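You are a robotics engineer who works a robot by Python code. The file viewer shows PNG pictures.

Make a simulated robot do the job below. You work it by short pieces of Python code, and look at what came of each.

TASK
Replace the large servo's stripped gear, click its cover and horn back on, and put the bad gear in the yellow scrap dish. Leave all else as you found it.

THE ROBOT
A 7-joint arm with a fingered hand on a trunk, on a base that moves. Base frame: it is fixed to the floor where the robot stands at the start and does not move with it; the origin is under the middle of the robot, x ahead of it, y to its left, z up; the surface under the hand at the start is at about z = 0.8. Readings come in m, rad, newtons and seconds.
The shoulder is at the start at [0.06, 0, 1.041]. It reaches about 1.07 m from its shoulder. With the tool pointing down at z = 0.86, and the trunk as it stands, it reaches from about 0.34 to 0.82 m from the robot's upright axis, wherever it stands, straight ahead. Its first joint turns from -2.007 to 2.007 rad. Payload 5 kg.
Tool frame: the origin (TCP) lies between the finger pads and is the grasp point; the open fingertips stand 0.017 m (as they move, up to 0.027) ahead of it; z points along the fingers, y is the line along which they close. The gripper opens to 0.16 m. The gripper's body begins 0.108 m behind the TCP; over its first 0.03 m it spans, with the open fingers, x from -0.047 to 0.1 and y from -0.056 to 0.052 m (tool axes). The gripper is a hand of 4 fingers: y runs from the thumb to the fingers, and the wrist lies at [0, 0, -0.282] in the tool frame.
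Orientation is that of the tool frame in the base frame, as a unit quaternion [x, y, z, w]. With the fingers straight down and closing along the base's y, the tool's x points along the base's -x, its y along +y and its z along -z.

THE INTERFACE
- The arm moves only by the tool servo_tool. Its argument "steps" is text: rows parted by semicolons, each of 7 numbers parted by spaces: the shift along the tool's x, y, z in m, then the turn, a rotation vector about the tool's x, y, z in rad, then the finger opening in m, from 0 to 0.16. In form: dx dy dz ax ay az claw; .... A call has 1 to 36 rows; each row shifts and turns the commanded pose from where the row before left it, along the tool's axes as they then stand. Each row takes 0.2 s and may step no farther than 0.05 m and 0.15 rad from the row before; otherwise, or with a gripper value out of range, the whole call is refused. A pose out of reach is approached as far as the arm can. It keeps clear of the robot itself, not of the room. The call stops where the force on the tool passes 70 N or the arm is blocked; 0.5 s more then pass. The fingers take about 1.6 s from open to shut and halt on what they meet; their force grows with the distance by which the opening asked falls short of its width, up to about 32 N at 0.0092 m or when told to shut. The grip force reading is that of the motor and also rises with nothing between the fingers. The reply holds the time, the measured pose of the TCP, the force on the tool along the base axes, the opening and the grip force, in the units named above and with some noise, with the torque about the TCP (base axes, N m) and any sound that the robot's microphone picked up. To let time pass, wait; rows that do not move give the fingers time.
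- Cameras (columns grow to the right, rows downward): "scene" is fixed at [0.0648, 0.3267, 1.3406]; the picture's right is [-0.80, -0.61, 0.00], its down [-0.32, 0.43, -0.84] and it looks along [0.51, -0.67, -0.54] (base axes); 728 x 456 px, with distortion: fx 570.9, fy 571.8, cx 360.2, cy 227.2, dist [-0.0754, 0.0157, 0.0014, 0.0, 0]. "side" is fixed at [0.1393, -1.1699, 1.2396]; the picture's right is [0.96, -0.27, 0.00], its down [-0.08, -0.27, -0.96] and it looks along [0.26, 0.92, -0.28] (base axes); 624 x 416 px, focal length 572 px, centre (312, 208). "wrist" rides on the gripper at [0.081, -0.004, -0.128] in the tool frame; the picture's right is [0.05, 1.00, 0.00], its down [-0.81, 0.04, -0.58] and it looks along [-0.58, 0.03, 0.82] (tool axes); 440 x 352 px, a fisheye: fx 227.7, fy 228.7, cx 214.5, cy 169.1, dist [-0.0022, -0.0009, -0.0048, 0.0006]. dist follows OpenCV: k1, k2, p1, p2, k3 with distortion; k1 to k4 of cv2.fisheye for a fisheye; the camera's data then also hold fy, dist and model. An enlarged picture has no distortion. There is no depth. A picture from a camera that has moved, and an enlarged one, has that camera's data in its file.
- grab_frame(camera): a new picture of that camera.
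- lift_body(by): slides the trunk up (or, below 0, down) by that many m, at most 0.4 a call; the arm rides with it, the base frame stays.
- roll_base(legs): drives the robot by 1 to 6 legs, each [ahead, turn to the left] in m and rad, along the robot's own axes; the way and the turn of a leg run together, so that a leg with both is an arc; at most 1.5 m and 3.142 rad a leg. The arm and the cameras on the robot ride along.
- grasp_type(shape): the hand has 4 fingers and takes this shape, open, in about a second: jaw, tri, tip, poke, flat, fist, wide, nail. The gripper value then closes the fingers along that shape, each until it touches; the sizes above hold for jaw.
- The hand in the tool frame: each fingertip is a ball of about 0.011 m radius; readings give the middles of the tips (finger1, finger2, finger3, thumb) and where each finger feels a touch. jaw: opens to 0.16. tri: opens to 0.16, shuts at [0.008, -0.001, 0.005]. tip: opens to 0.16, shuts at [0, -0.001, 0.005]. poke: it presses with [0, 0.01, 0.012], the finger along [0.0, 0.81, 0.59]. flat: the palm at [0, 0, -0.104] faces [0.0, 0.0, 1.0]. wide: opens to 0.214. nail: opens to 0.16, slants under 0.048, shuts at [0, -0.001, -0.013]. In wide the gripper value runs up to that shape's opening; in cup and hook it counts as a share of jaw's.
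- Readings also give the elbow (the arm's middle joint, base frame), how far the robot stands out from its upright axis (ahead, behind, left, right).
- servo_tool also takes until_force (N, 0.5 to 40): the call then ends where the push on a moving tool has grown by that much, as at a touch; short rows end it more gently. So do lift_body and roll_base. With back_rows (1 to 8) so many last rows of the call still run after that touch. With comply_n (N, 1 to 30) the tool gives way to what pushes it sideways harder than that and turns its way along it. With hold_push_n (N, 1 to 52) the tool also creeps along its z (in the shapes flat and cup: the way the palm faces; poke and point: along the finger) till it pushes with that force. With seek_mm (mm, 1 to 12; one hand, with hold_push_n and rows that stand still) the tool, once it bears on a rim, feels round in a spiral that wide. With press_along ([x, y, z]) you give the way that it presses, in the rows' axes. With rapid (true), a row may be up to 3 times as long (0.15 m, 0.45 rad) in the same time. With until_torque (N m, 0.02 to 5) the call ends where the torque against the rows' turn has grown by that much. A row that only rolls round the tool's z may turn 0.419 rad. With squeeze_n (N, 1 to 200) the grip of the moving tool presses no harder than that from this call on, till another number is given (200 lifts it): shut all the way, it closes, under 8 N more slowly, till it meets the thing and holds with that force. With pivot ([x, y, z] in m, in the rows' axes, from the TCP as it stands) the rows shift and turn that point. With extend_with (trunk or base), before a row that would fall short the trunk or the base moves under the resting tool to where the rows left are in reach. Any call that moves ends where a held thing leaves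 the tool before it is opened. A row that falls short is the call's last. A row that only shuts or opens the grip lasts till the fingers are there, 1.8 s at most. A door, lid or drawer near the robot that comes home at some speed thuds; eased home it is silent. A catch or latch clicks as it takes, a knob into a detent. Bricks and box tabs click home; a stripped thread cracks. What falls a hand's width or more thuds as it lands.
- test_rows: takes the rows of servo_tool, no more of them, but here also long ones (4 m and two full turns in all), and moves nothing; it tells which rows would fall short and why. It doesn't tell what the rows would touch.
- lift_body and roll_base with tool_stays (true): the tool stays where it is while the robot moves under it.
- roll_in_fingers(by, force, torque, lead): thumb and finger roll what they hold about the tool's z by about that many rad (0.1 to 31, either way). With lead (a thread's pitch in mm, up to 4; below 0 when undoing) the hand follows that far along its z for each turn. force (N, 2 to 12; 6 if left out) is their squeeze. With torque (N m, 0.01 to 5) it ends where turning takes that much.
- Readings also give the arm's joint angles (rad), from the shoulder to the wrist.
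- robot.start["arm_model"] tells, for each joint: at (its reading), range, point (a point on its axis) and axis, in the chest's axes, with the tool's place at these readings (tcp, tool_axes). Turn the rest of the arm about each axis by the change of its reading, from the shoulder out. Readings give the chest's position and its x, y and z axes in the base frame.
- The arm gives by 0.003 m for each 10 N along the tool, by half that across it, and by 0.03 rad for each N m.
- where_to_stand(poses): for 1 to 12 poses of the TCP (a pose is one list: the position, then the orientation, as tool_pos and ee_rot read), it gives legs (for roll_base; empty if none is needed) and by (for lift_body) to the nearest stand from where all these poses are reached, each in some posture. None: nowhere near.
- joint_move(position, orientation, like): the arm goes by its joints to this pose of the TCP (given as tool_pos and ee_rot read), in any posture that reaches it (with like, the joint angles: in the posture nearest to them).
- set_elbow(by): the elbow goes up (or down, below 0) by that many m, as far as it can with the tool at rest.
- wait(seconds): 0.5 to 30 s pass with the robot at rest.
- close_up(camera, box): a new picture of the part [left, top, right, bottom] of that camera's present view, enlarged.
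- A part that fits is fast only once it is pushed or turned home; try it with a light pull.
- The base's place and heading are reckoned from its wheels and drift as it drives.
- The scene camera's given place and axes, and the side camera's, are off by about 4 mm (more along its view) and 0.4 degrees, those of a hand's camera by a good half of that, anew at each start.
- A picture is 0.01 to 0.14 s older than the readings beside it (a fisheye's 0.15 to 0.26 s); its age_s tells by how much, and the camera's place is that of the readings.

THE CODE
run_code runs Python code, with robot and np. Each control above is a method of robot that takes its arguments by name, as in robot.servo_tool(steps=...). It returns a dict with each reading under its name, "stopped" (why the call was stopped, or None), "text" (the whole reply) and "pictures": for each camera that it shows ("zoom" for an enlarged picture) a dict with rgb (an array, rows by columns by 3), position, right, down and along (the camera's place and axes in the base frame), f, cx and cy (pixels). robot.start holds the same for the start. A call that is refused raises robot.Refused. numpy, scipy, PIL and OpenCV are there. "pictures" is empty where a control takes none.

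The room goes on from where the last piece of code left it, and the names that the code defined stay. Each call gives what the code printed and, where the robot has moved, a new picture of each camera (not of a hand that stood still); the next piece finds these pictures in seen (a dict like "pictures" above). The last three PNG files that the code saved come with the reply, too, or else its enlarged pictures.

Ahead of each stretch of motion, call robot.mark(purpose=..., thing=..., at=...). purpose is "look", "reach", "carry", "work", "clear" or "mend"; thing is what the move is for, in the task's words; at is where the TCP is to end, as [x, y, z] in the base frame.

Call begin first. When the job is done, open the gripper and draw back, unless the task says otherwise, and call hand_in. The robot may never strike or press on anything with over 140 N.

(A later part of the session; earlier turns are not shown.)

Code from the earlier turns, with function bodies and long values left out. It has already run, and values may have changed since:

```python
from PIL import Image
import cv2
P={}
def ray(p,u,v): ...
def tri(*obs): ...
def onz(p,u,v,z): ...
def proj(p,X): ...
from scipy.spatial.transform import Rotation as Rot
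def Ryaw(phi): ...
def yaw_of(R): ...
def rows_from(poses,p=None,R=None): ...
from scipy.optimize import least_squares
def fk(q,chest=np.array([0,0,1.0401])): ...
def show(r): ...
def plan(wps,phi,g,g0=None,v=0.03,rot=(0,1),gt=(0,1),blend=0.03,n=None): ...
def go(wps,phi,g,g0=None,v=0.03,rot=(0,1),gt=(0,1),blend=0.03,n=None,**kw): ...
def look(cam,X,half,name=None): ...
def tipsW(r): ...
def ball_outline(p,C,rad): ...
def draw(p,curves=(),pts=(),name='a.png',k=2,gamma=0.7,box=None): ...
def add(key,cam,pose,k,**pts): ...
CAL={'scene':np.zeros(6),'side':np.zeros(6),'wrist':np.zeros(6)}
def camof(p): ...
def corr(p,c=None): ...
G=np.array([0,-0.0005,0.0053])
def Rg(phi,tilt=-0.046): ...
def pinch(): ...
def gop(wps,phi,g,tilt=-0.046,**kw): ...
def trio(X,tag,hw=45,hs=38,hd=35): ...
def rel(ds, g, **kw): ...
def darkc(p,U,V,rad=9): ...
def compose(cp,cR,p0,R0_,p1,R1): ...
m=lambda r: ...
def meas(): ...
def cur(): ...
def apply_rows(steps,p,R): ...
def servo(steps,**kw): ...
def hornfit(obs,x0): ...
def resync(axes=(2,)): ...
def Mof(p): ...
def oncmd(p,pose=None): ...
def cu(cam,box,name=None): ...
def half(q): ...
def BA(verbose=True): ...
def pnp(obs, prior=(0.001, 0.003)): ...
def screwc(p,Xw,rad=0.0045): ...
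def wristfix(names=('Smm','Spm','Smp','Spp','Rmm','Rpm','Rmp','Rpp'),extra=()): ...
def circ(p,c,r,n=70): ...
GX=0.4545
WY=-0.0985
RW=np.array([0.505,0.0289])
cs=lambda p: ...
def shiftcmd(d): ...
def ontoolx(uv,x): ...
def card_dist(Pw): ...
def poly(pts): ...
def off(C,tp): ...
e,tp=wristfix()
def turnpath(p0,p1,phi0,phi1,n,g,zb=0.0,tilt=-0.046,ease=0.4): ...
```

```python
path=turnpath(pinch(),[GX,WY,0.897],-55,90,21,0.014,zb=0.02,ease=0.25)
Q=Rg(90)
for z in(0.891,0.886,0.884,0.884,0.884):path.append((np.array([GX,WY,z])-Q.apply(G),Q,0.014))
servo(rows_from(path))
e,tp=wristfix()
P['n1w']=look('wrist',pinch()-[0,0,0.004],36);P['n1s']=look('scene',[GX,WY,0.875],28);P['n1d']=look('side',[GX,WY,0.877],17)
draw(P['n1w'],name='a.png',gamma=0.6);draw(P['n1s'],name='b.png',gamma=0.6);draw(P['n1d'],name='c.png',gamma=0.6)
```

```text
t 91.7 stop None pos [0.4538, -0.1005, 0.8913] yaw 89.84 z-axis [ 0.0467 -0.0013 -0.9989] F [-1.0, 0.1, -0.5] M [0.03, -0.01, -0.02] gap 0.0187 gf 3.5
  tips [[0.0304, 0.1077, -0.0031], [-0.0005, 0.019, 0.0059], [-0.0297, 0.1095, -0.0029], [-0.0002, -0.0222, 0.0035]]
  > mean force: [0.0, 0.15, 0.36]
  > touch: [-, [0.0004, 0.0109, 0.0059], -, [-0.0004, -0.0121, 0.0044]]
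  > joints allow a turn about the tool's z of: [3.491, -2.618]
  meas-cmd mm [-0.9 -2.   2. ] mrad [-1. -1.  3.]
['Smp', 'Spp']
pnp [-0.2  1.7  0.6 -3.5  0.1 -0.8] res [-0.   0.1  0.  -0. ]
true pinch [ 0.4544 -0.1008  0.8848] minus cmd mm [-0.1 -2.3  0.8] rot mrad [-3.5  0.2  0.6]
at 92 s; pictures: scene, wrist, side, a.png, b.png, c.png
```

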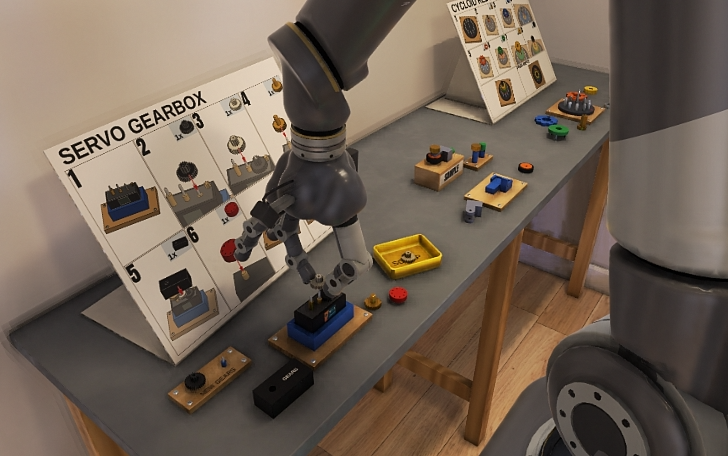

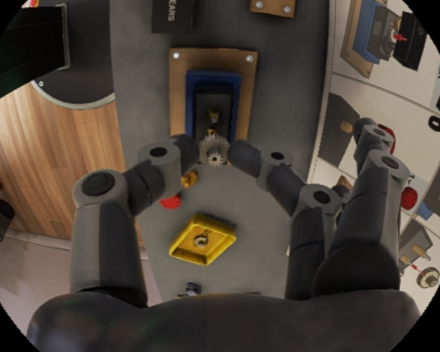

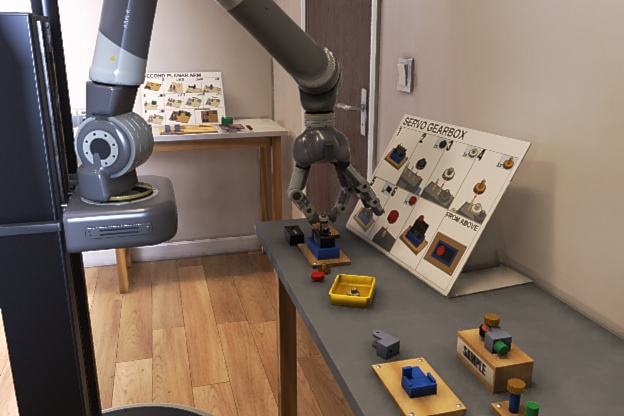

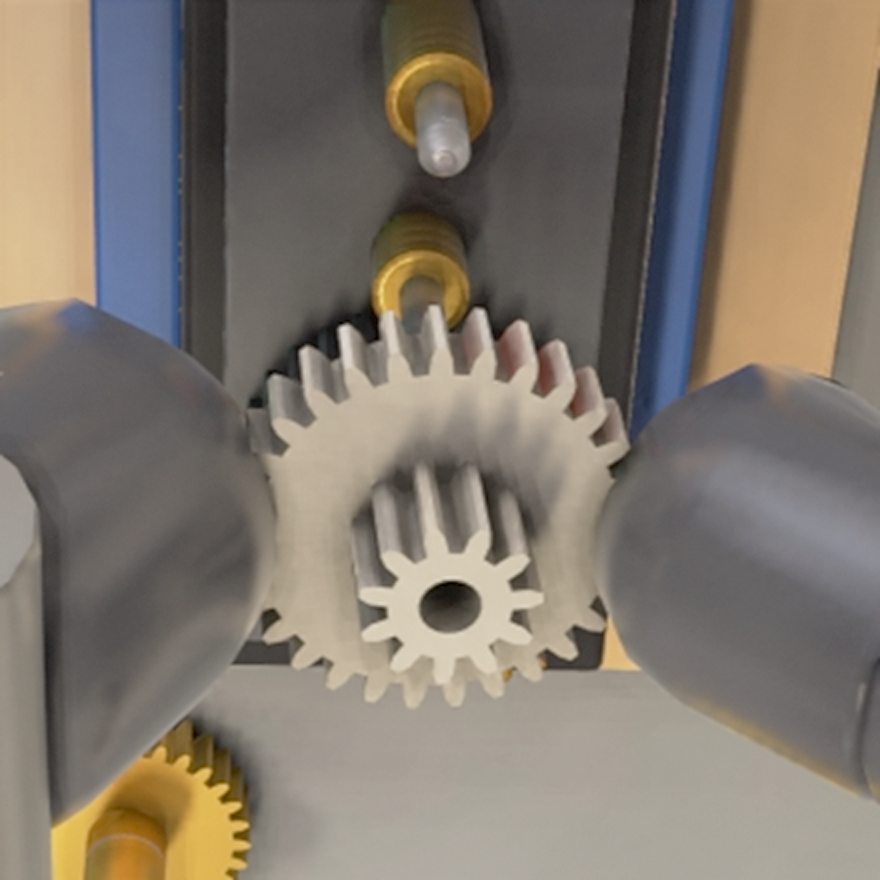

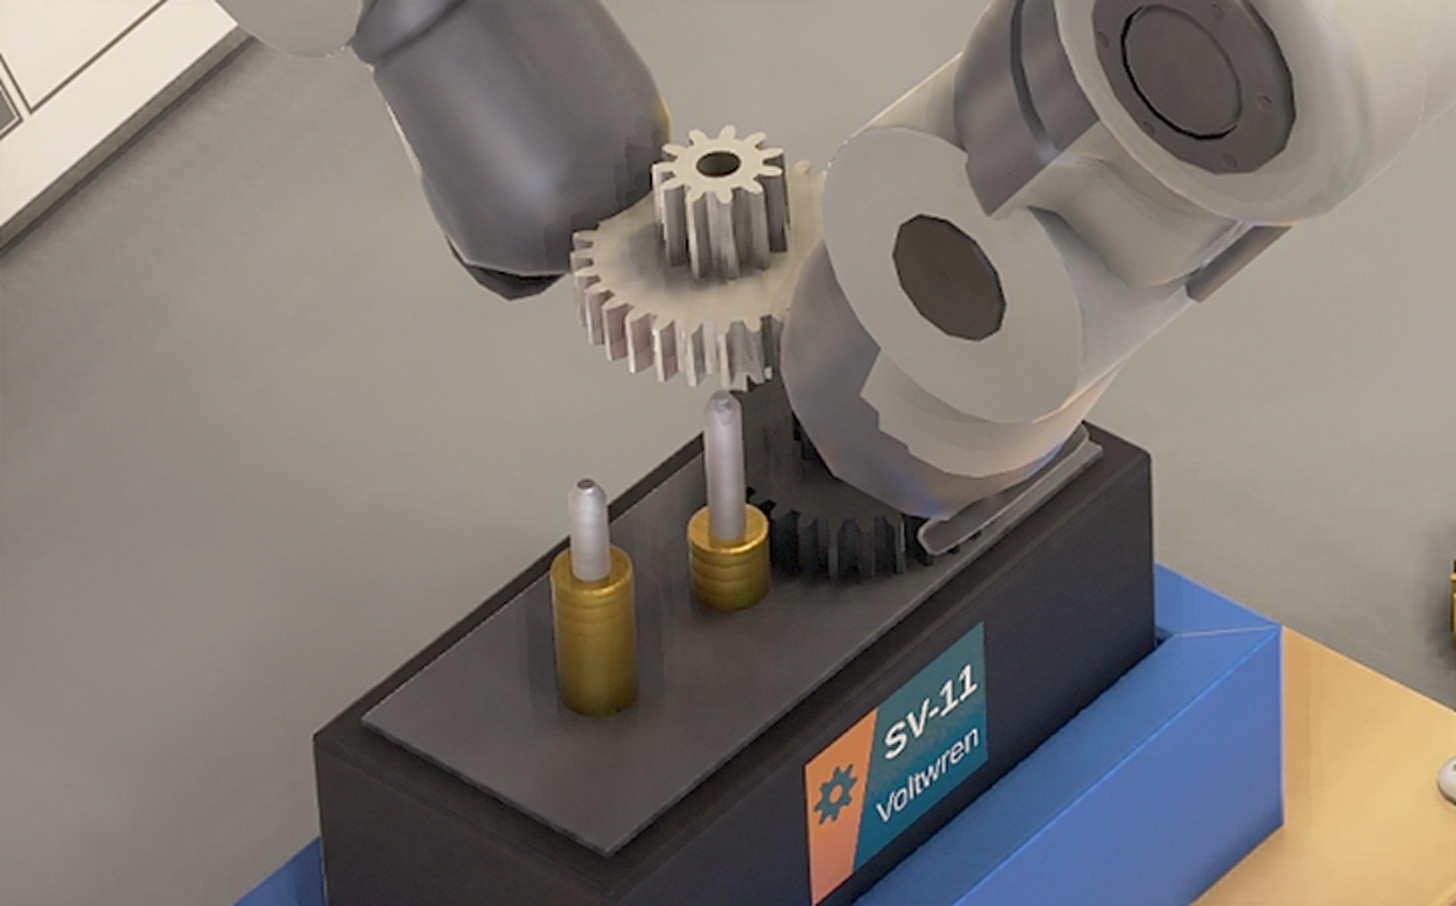

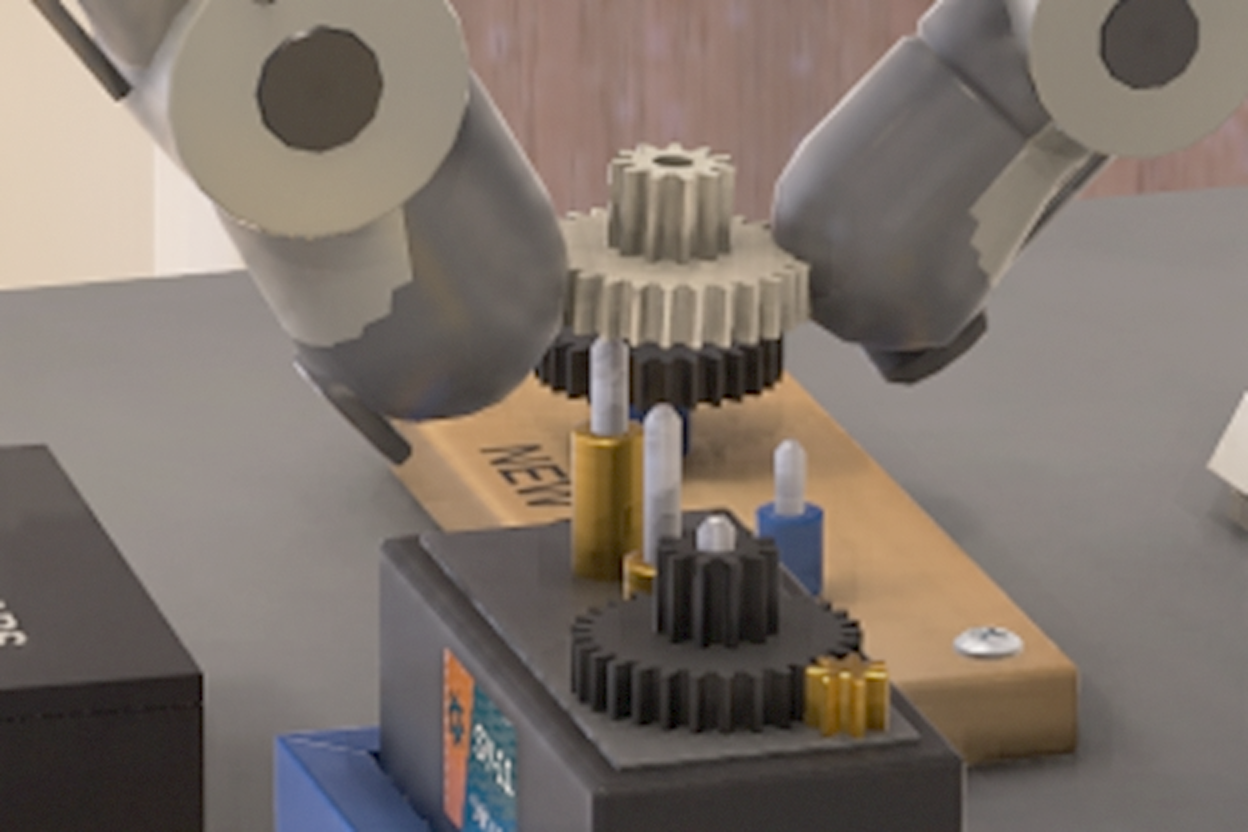

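```python
s_,d_=corr(P['n1s']),corr(P['n1d'])
WPIN=tri((s_,*half((724,397))),(d_,*half((662,406))));print('wpin',WPIN);WPIN=WPIN[0]
GPIN=tri((s_,*half((586,484))),(corr(P['w7d']),*half((603,258))));print('gpin',GPIN);GPIN=GPIN[0]
bore=tri((s_,*half((718,163))),(d_,*half((673,160))));print('bore',bore)
e,tp=wristfix(names=('Smp','Spp'),extra=[(P['n1w'],GPIN,half((444,158))),(P['n1w'],bore[0],half((451,606)))])
w_=corr(P['n1w'],CAL['wrist']+e)
pin_t=[(434,535),(486,531),(527,555),(543,598),(531,640),(495,672),(443,684),(393,670),(362,636),(360,594),(384,553)]
bot_t=[(271,376),(303,347),(343,324),(388,312),(434,306),(480,309),(522,321),(559,342),(590,370),(616,400)]
near_t=[(603,629),(575,659),(539,681),(499,697),(456,706),(413,708),(370,702),(330,688),(294,668),(265,640)]
for N,j0 in ((30,10),(30,11),(31,11),(32,11),(32,12),(29,10),(28,10),(31,12),(31,10)):
    def f(x):
        R=Rot.from_rotvec([x[3],x[4],0]);res=[]
        def pt(r,a,z):return x[:3]+R.apply([r*np.cos(a),r*np.sin(a),z])
        for i,q in enumerate(pin_t):res+=list(proj(w_,pt(x[7],x[5]-i*2*np.pi/11,0))-half(q))
        for i,q in enumerate(bot_t):res+=list(proj(w_,pt(x[8],x[6]-(i-4)*2*np.pi/N,-0.0122))-half(q))
        for i,q in enumerate(near_t):res+=list(proj(w_,pt(x[8],x[6]-(i+j0)*2*np.pi/N,-0.0075))-half(q))
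        res+=list(2*(proj(w_,x[:3])-half((451,606))))+list(2*(proj(s_,x[:3])-half((718,163))))+list(2*(proj(d_,x[:3])-half((673,160))))
        return np.array(res)
    s=least_squares(f,np.r_[bore[0],0,0,1.7,1.6,0.005,0.0122],x_scale=[.001]*3+[.1]*4+[.001]*2)
    print(N,j0,s.x.round(4),np.sqrt((s.fun**2).mean()).round(2))
```

```text
wpin (array([ 0.4544, -0.0987,  0.8714]), [0.1, 0.1])
gpin (array([ 0.4545, -0.0825,  0.8729]), [0.1, 0.1])
bore (array([ 0.4549, -0.1001,  0.8936]), [0.1, 0.1])
['Smp', 'Spp']
pnp [-0.8  2.2  0.9 -1.   2.3  1.2] res [ 0.   0.1  0.3 -0.3 -0.2  0.7 -0.  -0.5]
true pinch [ 0.4541 -0.101   0.8846] minus cmd mm [-0.4 -2.5  0.6] rot mrad [-0.9 -2.6  0.3]
30 10 [ 0.4548 -0.1002  0.8937  0.0146  0.098   1.8092  1.5389  0.0053  0.0125] 1.87
30 11 [ 0.4549 -0.1002  0.8936  0.0137  0.0078  1.8333  1.6684  0.0052  0.0124] 1.86
31 11 [ 0.4549 -0.1002  0.8936  0.0212  0.0509  1.8219  1.604   0.0053  0.0125] 1.75
32 11 [ 0.4548 -0.1003  0.8937  0.0285  0.0907  1.8115  1.5447  0.0053  0.0126] 3.05
32 12 [ 0.4549 -0.1003  0.8936  0.029   0.0059  1.8341  1.6646  0.0053  0.0125] 3.04
29 10 [ 0.4549 -0.1001  0.8936  0.0069  0.056   1.8203  1.6028  0.0052  0.0124] 0.75
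28 10 [ 4.5490e-01 -1.0010e-01  8.9360e-01 -3.0000e-04  1.0300e-02  1.8323e+00
  1.6728e+00  5.2000e-03  1.2300e-02] 2.44
31 12 [ 0.455  -0.1003  0.8936  0.0217 -0.0378  1.8456  1.7291  0.0052  0.0125] 3.57
31 10 [ 0.4548 -0.1002  0.8937  0.0219  0.1363  1.7992  1.4803  0.0053  0.0126] 3.62
at 92 s; pictures: 476_zoom.png, 477_zoom.png
```

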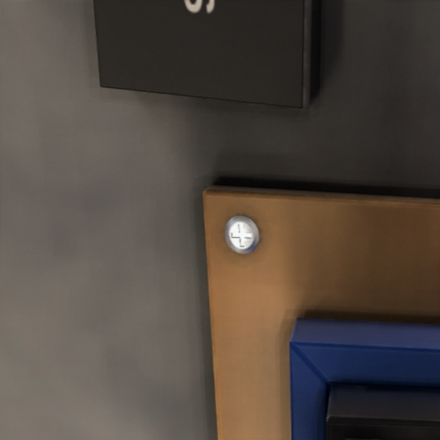

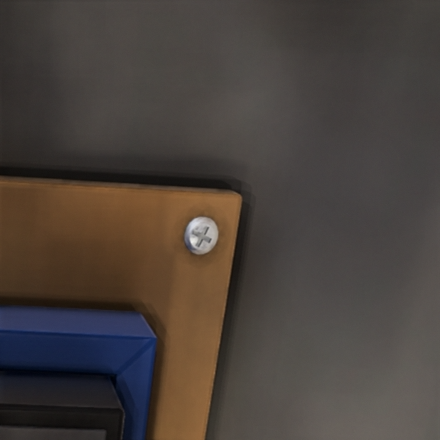

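```python
def gear_outline(p,C,tilt,N,ph,z,m_=0.0008,step=1):
    R=Rot.from_rotvec([tilt[0],tilt[1],0]);rp=N*m_/2;ra=rp+m_;rf=rp-1.25*m_;P_=2*np.pi/N;out=[]
    for k in range(N):
        a=ph+k*P_
        for r_,da in((rf,-0.3),(rp,-0.22),(ra,-0.08),(ra,0.08),(rp,0.22),(rf,0.3)):
            out.append(proj(p,np.array(C)+R.apply([r_*np.cos(a+da*P_),r_*np.sin(a+da*P_),z])))
    return np.array(out)
def drawl(p,polys,name,k=3,gamma=0.6,box=None):
    im=(255*(p['rgb']/255.)**gamma).astype(np.uint8);im=cv2.resize(im,None,fx=k,fy=k,interpolation=cv2.INTER_CUBIC)
    for c,col in polys:cv2.polylines(im,[np.round(((c+.5)*k-.5)*16).astype(np.int32)],True,col,1,cv2.LINE_AA,4)
    if box is not None:im=im[box[1]*k:box[3]*k,box[0]*k:box[2]*k]
    Image.fromarray(im).save(name)
Cg=[0.4549,-0.1001,0.8936];tl=(0.007,0.056)
def white(p,Cg,tl,php,phw):return [(gear_outline(p,Cg,tl,11,php,0),(0,255,0)),(gear_outline(p,Cg,tl,29,phw,-0.0075),(255,0,255)),(gear_outline(p,Cg,tl,29,phw,-0.0122),(0,200,255))]
drawl(s_,white(s_,Cg,tl,1.82,1.603),'a.png',k=5,box=[270,50,430,210])
drawl(d_,white(d_,Cg,tl,1.82,1.603),'b.png',k=5,box=[255,55,425,190])
p=corr(P['b1s']);BP=tri((p,*half((817,184))),(d_,*half((716,518))));print(BP)
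drawl(p,[(gear_outline(p,[0.4545,-0.1146,0.8645],(0,0),11,np.pi/2,0),(0,255,0))],'c.png',k=7,gamma=0.4,box=[350,60,470,180])
```

```text
(array([ 0.4544, -0.1149,  0.8668]), [0.1, 0.1])
at 92 s; pictures: a.png, b.png, c.png
```

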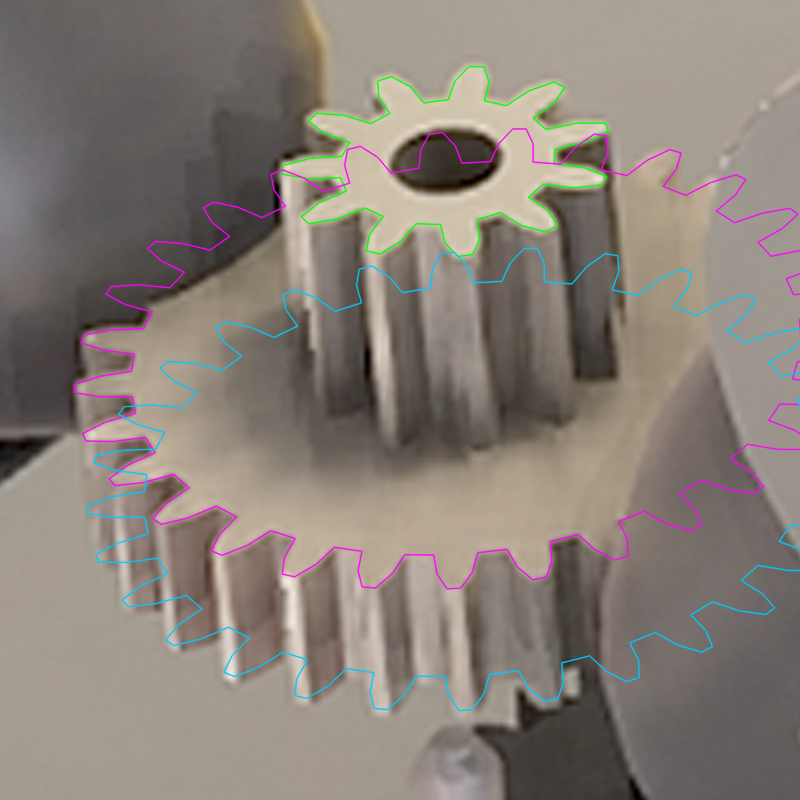

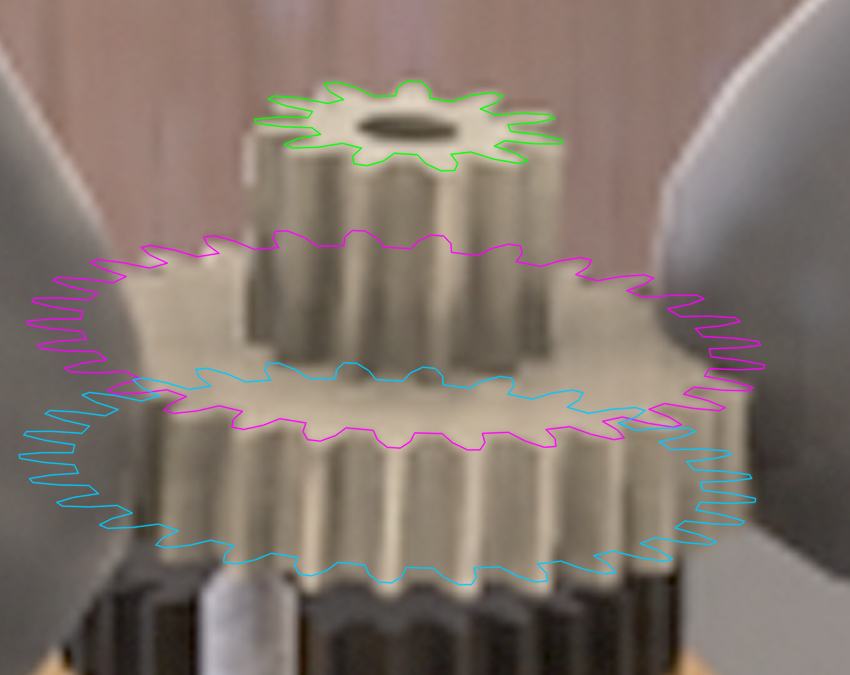

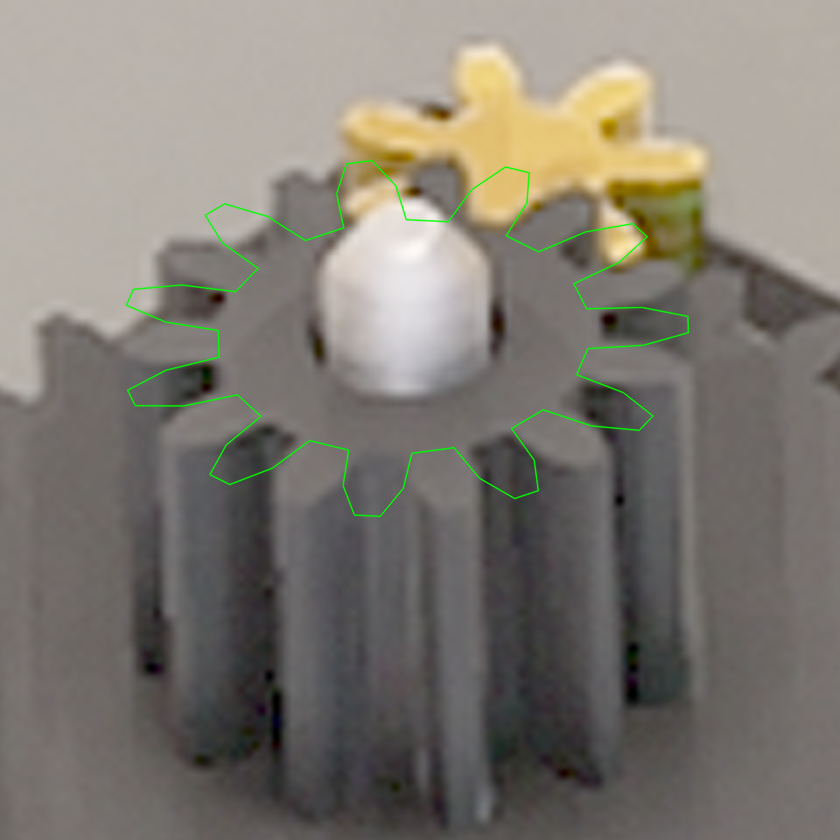

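```python
shiftcmd(tp-pinch())
def moveobj(Bnow,Bnew,dR,g,n=4,still=2,**kw):
    p,R=cur();loc=R.inv().apply(np.array(Bnow)-p);out=[]
    for k in range(1,n+1):
        t=k/n;s=0.5*t+0.5*(3*t*t-2*t**3)
        Rk=Rot.from_rotvec(dR.as_rotvec()*s)*R;b=np.array(Bnow)+(np.array(Bnew)-Bnow)*s
        out.append((b-Rk.apply(loc),Rk,g))
    r=servo(rows_from(out+[out[-1]]*still),**kw);print('  pinch',pinch().round(4));return r
Bb=np.array(Cg)+Rot.from_rotvec([*tl,0]).apply([0,0,-0.0125]);print(Bb)
dR=Rot.from_rotvec([0,0,0.076])*Rot.from_rotvec([-tl[0],-tl[1]*0.9,0])
moveobj(Bb,[0.4544,-0.0990,0.8748],dR,0.014)
def edgefit(pics,Cg,tl,php,phw,verbose=True):
    from scipy.ndimage import gaussian_filter,map_coordinates
    pass
P['n2w']=look('wrist',pinch()-[0,0,0.004],36);P['n2s']=look('scene',[GX,WY,0.875],24);P['n2d']=look('side',[GX,WY,0.877],17)
s_,d_=corr(P['n2s']),corr(P['n2d'])
Cn=np.array([0.4544,-0.0990,0.8873])
us,ud=darkc(s_,*proj(s_,Cn),20),darkc(d_,*proj(d_,Cn),9);print(us,ud)
draw(s_,pts=[us,proj(s_,Cn)],name='b.png',gamma=0.6);draw(d_,pts=[ud,proj(d_,Cn)],name='c.png',gamma=0.6);draw(P['n2w'],name='a.png',gamma=0.6)
```

```text
[ 0.45420037 -0.10001255  0.8811199 ]
t 93.0 stop None pos [0.4536, -0.1002, 0.8844] yaw 85.68 z-axis [ 9.610e-02  8.000e-04 -9.954e-01] F [0.2, -0.1, 0.3] M [-0.01, 0.01, -0.05] gap 0.0187 gf 3.0
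  tips [[0.0302, 0.1091, -0.0031], [-0.0005, 0.019, 0.0059], [-0.0299, 0.11, -0.0035], [-0.0002, -0.0222, 0.0035]]
  > mean force: [-0.11, 0.35, 0.34]
  > touch: [-, [0.0, 0.0102, 0.0064], -, [0.0004, -0.0115, 0.0051]]
  > joints allow a turn about the tool's z of: [3.665, -2.443]
  meas-cmd mm [-0.6 -0.3  0.9] mrad [ 1.  0. -1.]
  pinch [ 0.4542 -0.1     0.8782]
(np.float64(363.5491815014556), np.float64(104.2498448909464)) (np.float64(327.78351908139143), np.float64(118.80749746707194))
at 93 s; pictures: scene, wrist, side, b.png, c.png, a.png
```

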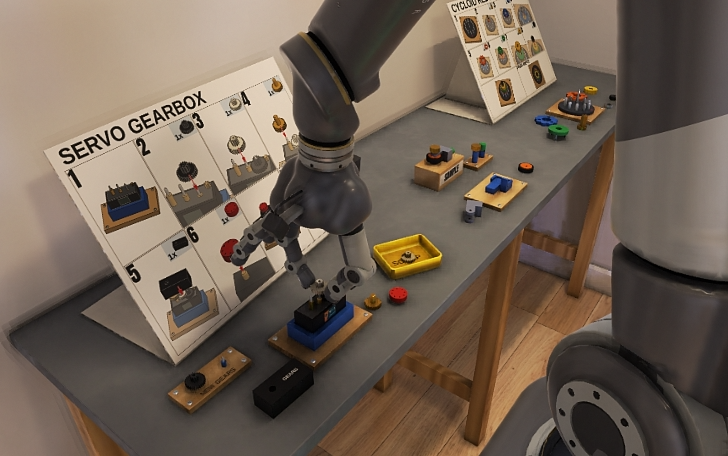

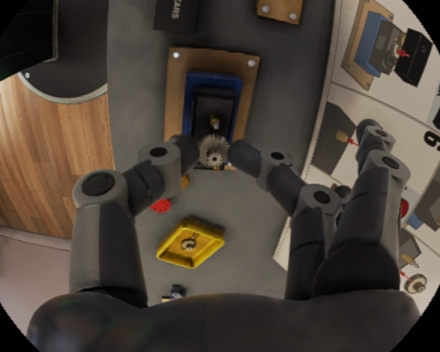

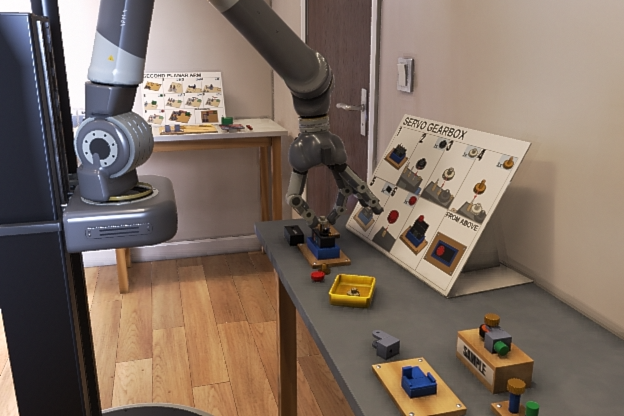

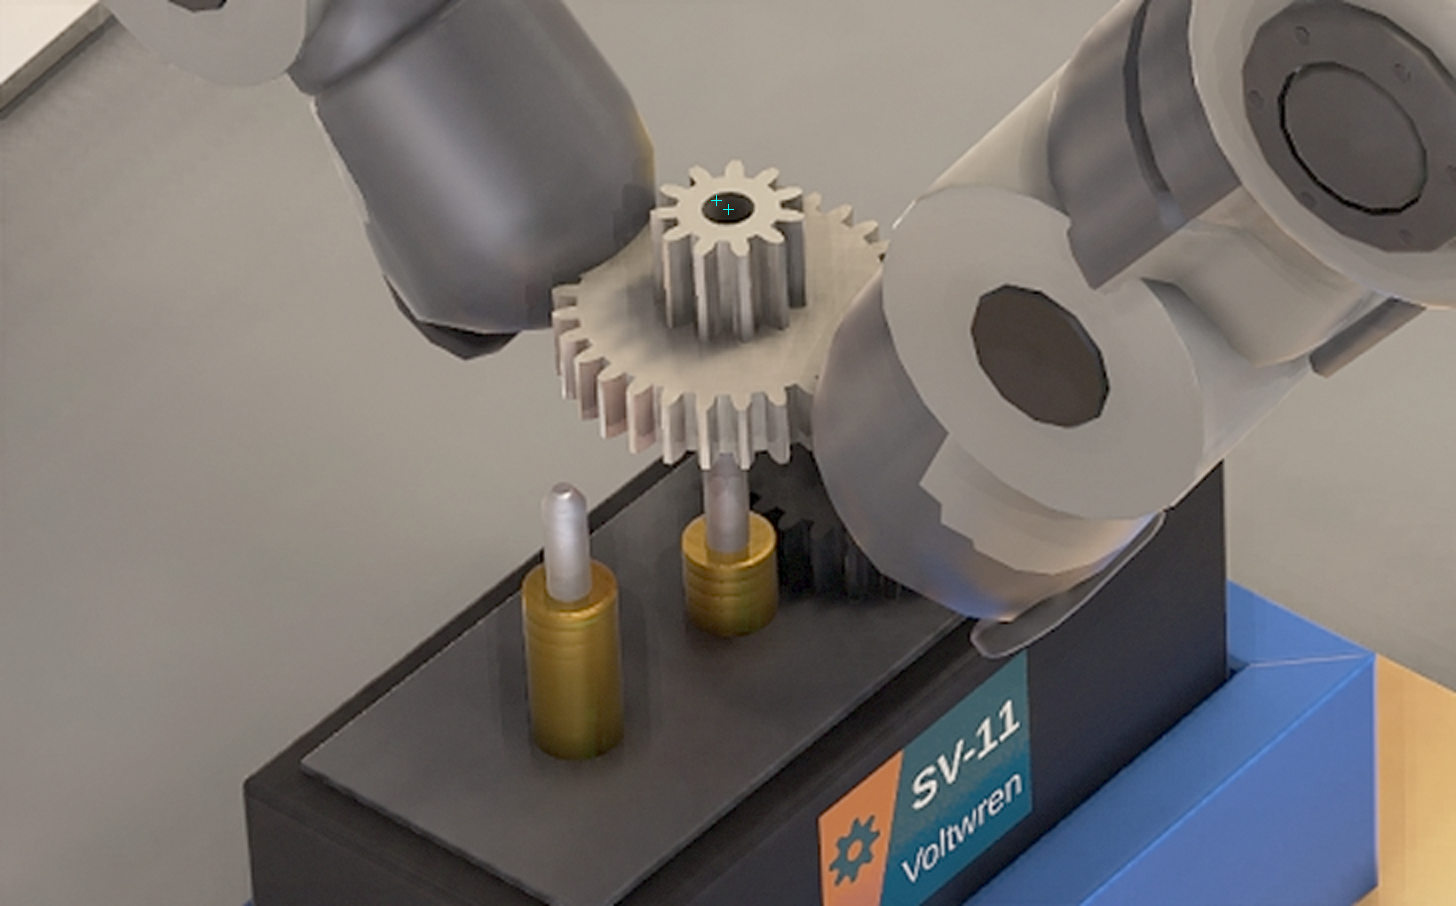

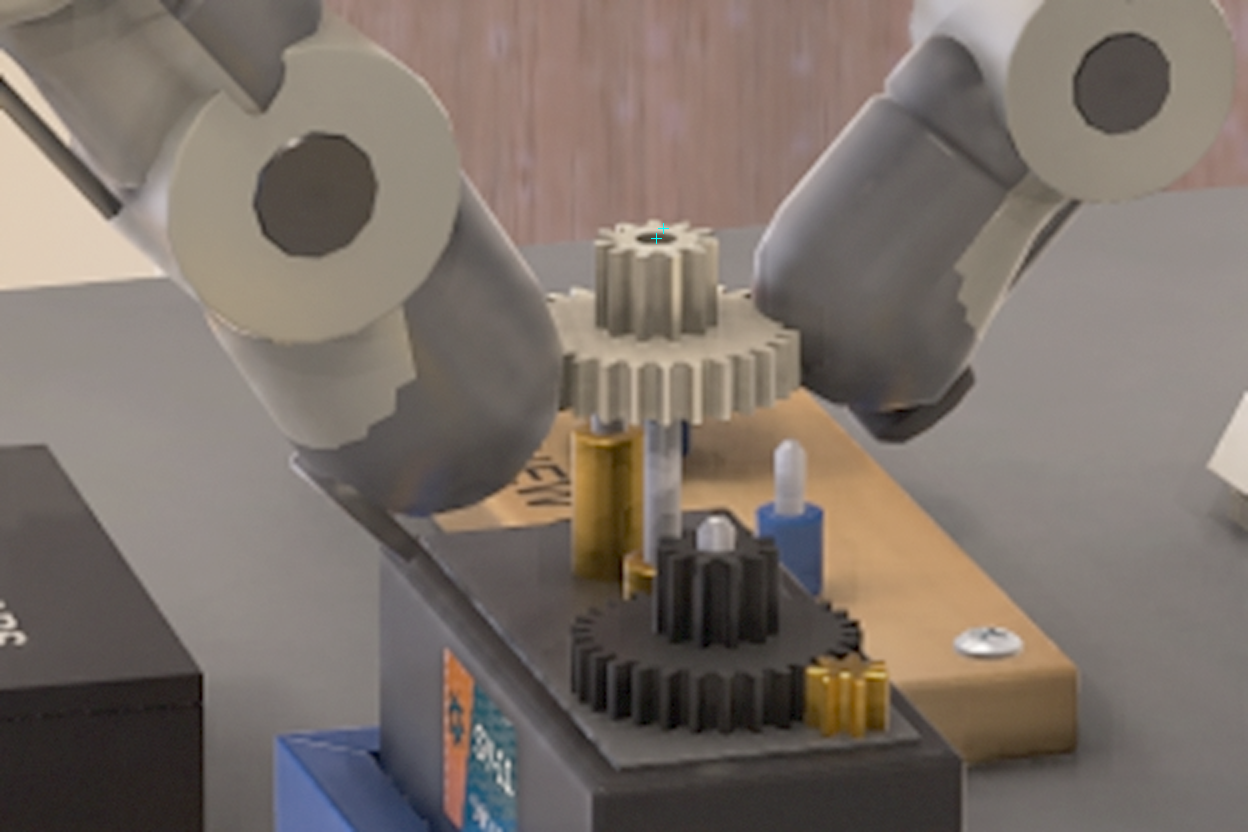

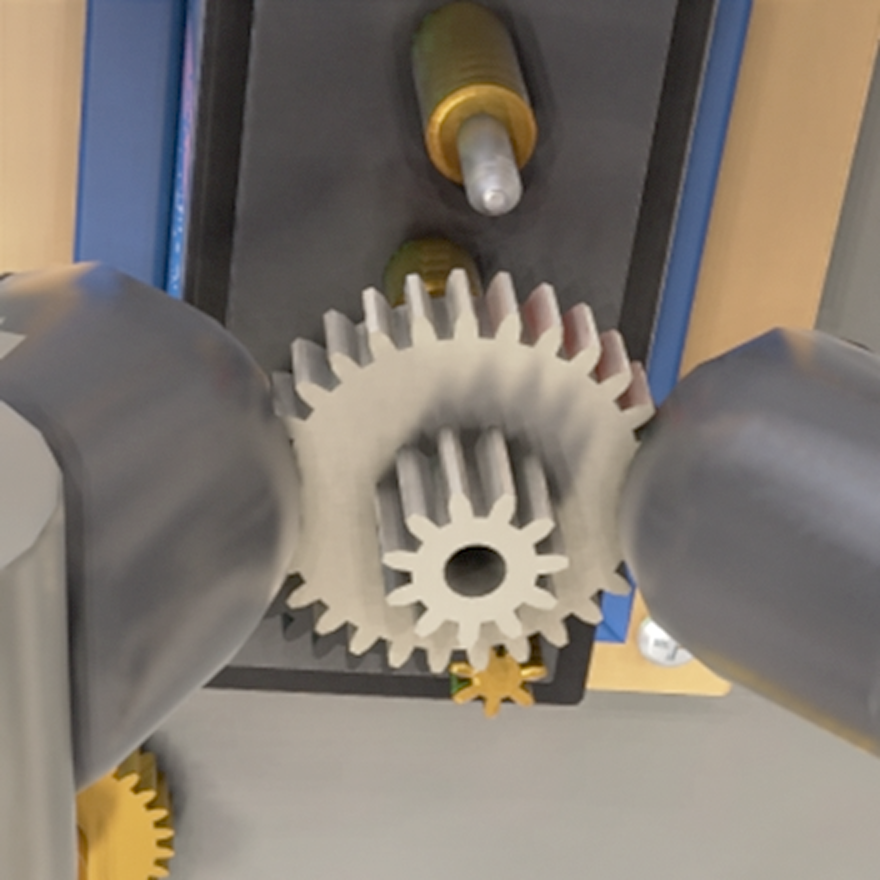

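```python
us=half((728,208));ud=half((656,238))
bore=tri((s_,*us),(d_,*ud));print('bore top',bore,'pin',WPIN,'diff mm',((bore[0]-WPIN)*1000).round(1))
drawl(s_,white(s_,bore[0],(0,0.005),1.896,1.679),'a.png',k=4,box=[265,70,465,250])
drawl(d_,white(d_,bore[0],(0,0.005),1.896,1.679),'b.png',k=5,box=[245,95,425,230])
```

```text
bore top (array([ 0.4537, -0.0994,  0.8867]), [0.0, 0.0]) pin [ 0.4544 -0.0987  0.8714] diff mm [-0.7 -0.7 15.3]
at 93 s; pictures: a.png, b.png
```

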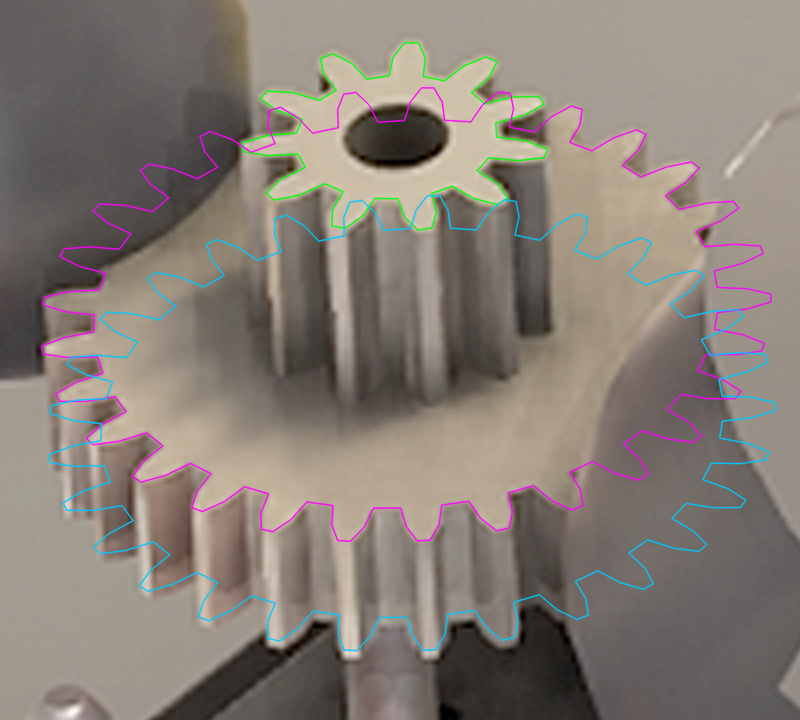

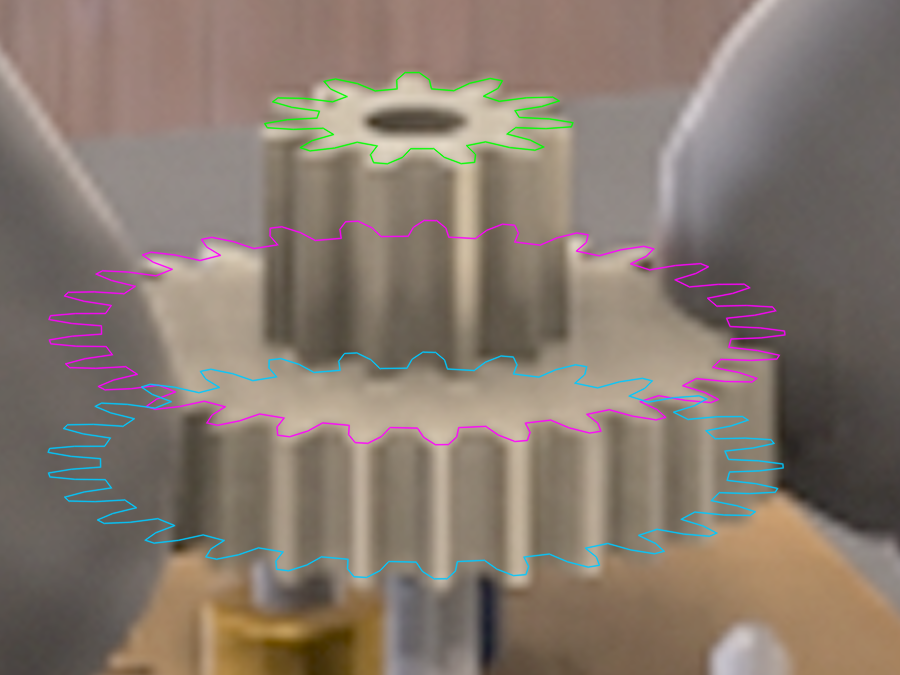

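```python
def borepos(Cn,tag,save=True):
    P[tag+'s']=look('scene',[GX,WY,0.875],24);P[tag+'d']=look('side',[GX,WY,0.872],17)
    s_,d_=corr(P[tag+'s']),corr(P[tag+'d'])
    def blob(p,c,rad):
        g=p['rgb'].astype(float).mean(2);u,v=np.round(proj(p,c)).astype(int);w=g[v-rad:v+rad+1,u-rad:u+rad+1]
        t=0.62*np.percentile(w,92);n,lab,st,ce=cv2.connectedComponentsWithStats((w<t).astype(np.uint8),connectivity=4)
        ok=[i for i in range(1,n) if st[i,0]>0 and st[i,1]>0 and st[i,0]+st[i,2]<2*rad+1 and st[i,1]+st[i,3]<2*rad+1 and st[i,4]>20]
        if not ok:return (u,v)
        i=min(ok,key=lambda i:np.linalg.norm(ce[i]-rad));return (u-rad+ce[i,0],v-rad+ce[i,1])
    us,ud=blob(s_,Cn,32),blob(d_,Cn,24);b=tri((s_,*us),(d_,*ud));print('bore top',b,'diff mm',((b[0]-WPIN)*1000).round(1))
    if save:draw(s_,pts=[us],name='b.png',gamma=0.6);draw(d_,pts=[ud],name='c.png',gamma=0.6)
    return b[0]
robot.mark(purpose='work',thing='new white gear',at=[GX,WY,0.867])
rel([[0.0004,0.0005,-0.001],[0,0,-0.001],[0,0,0]],0.014)
b=borepos([0.4544,-0.0987,0.8847],'n3')
```

```text
t 94.0 stop None pos [0.4534, -0.0989, 0.8825] yaw 85.68 z-axis [ 9.610e-02  8.000e-04 -9.954e-01] F [-0.6, -0.4, 0.3] M [-0.02, 0.0, -0.04] gap 0.0187 gf 2.6
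  tips [[0.0302, 0.1091, -0.0031], [-0.0005, 0.019, 0.0059], [-0.0299, 0.11, -0.0035], [-0.0002, -0.0222, 0.0035]]
  > touch: [-, [-0.0001, 0.0103, 0.0059], -, [-0.0007, -0.0105, 0.0049]]
  > joints allow a turn about the tool's z of: [3.665, -2.443]
  meas-cmd mm [-1.2  0.5  1. ] mrad [ 1.  0. -1.]
  pinch [ 0.4546 -0.0995  0.8762]
bore top (array([ 0.4536, -0.0977,  0.8847]), [0.1, 0.1]) diff mm [-0.8  1.  13.3]
at 94 s; pictures: scene, wrist, side, b.png, c.png
```

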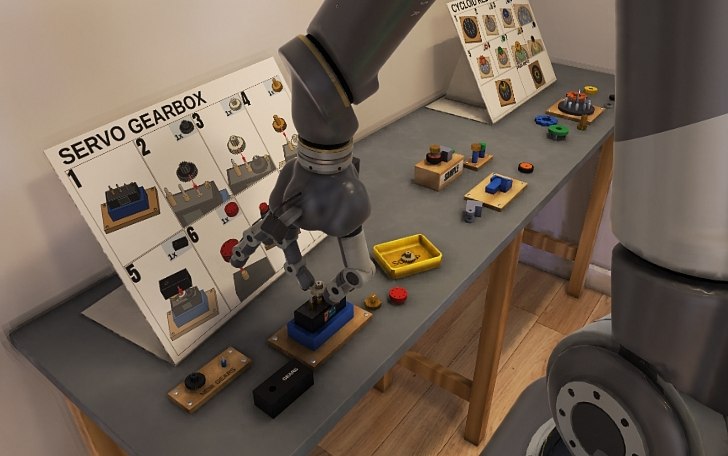

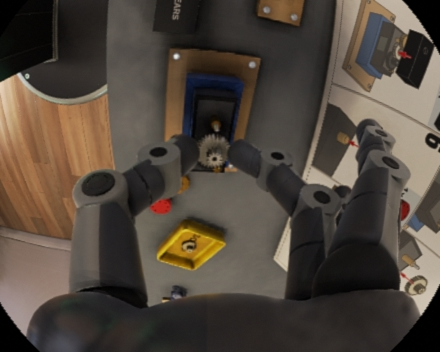

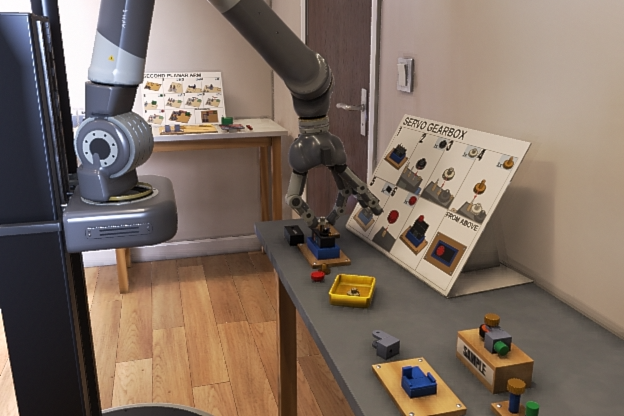

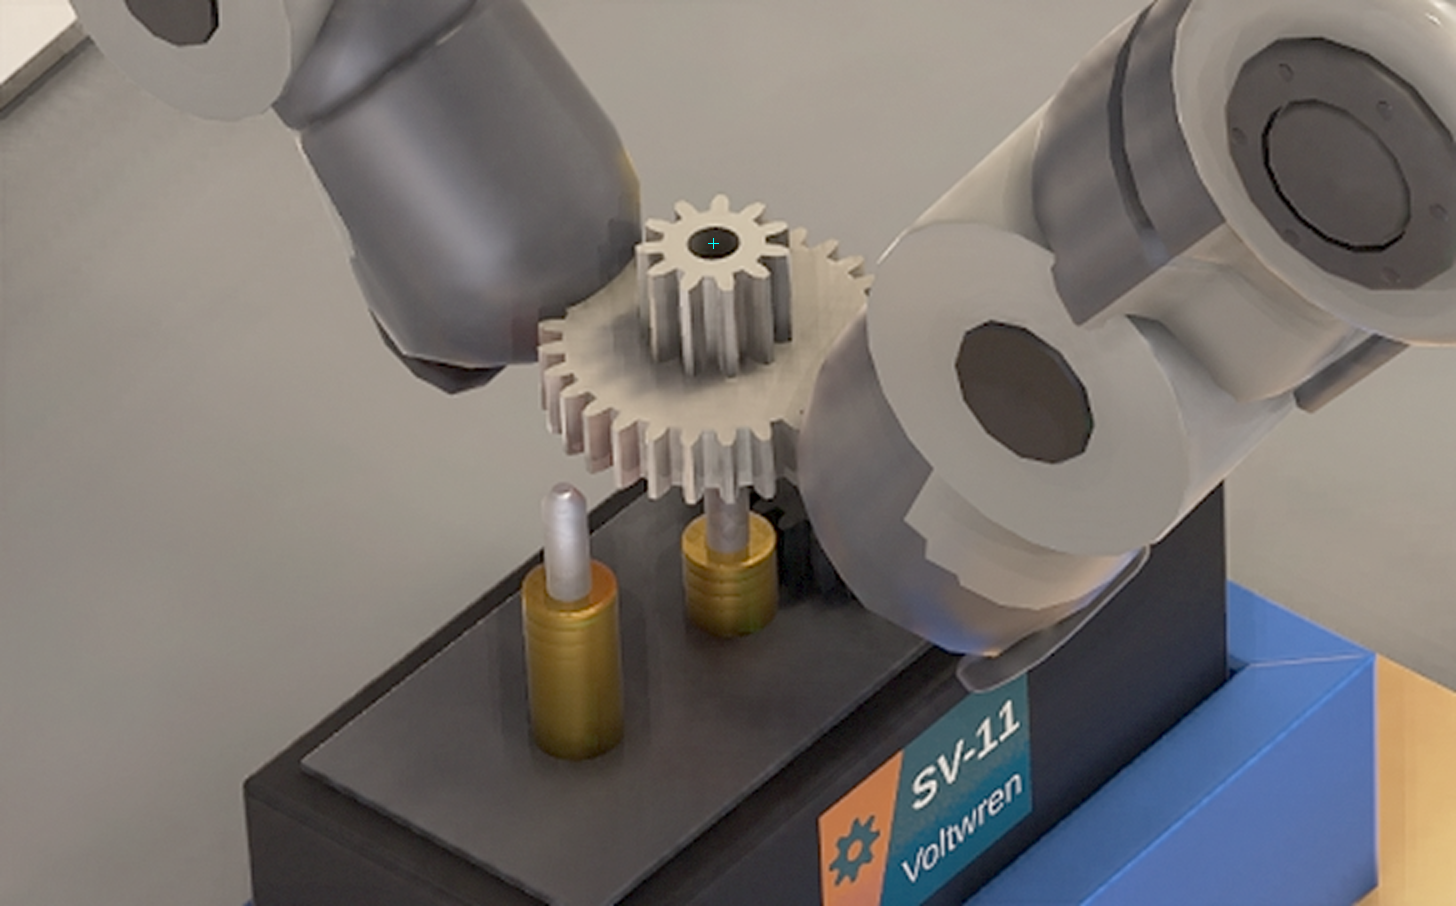

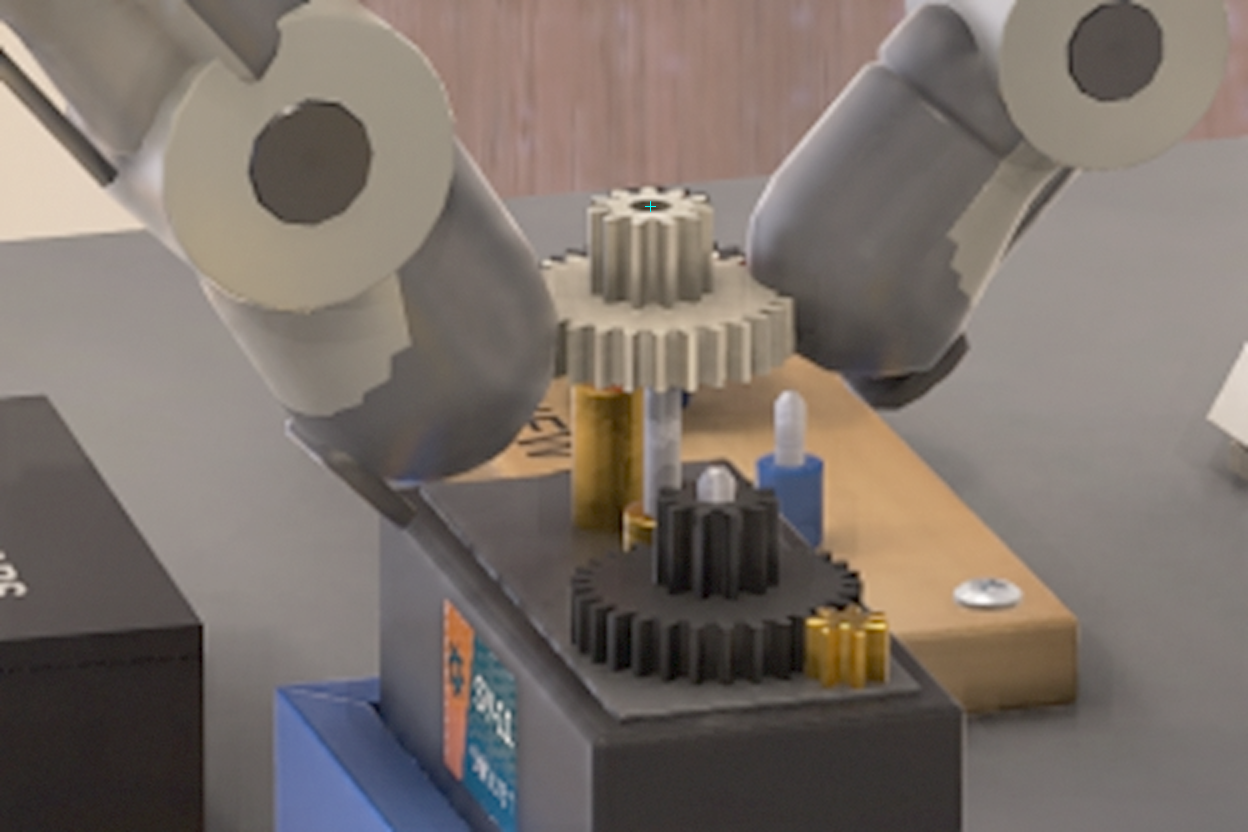

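```python
rel([[0.0009,-0.00035,0],[0,0,-0.0005],[0,0,-0.0005],[0,0,0]],0.014)
b=borepos([0.4544,-0.0987,0.8837],'n4')
```

```text
t 94.9 stop None pos [0.4555, -0.099, 0.8819] yaw 85.68 z-axis [ 9.610e-02  8.000e-04 -9.954e-01] F [0.5, 0.1, 0.0] M [0.02, 0.0, -0.05] gap 0.0187 gf 3.6
  tips [[0.0302, 0.1091, -0.0031], [-0.0005, 0.019, 0.0059], [-0.0299, 0.11, -0.0035], [-0.0002, -0.0222, 0.0035]]
  > touch: [-, [-0.0005, 0.01, 0.0056], -, [0.0007, -0.011, 0.0046]]
  > joints allow a turn about the tool's z of: [3.665, -2.443]
  meas-cmd mm [-0.   0.8  1.4] mrad [ 1.  0. -1.]
  pinch [ 0.4555 -0.0998  0.8752]
bore top (array([ 0.455 , -0.0984,  0.8836]), [0.1, 0.1]) diff mm [ 0.6  0.3 12.2]
at 95 s; pictures: scene, wrist, side, b.png, c.png
```

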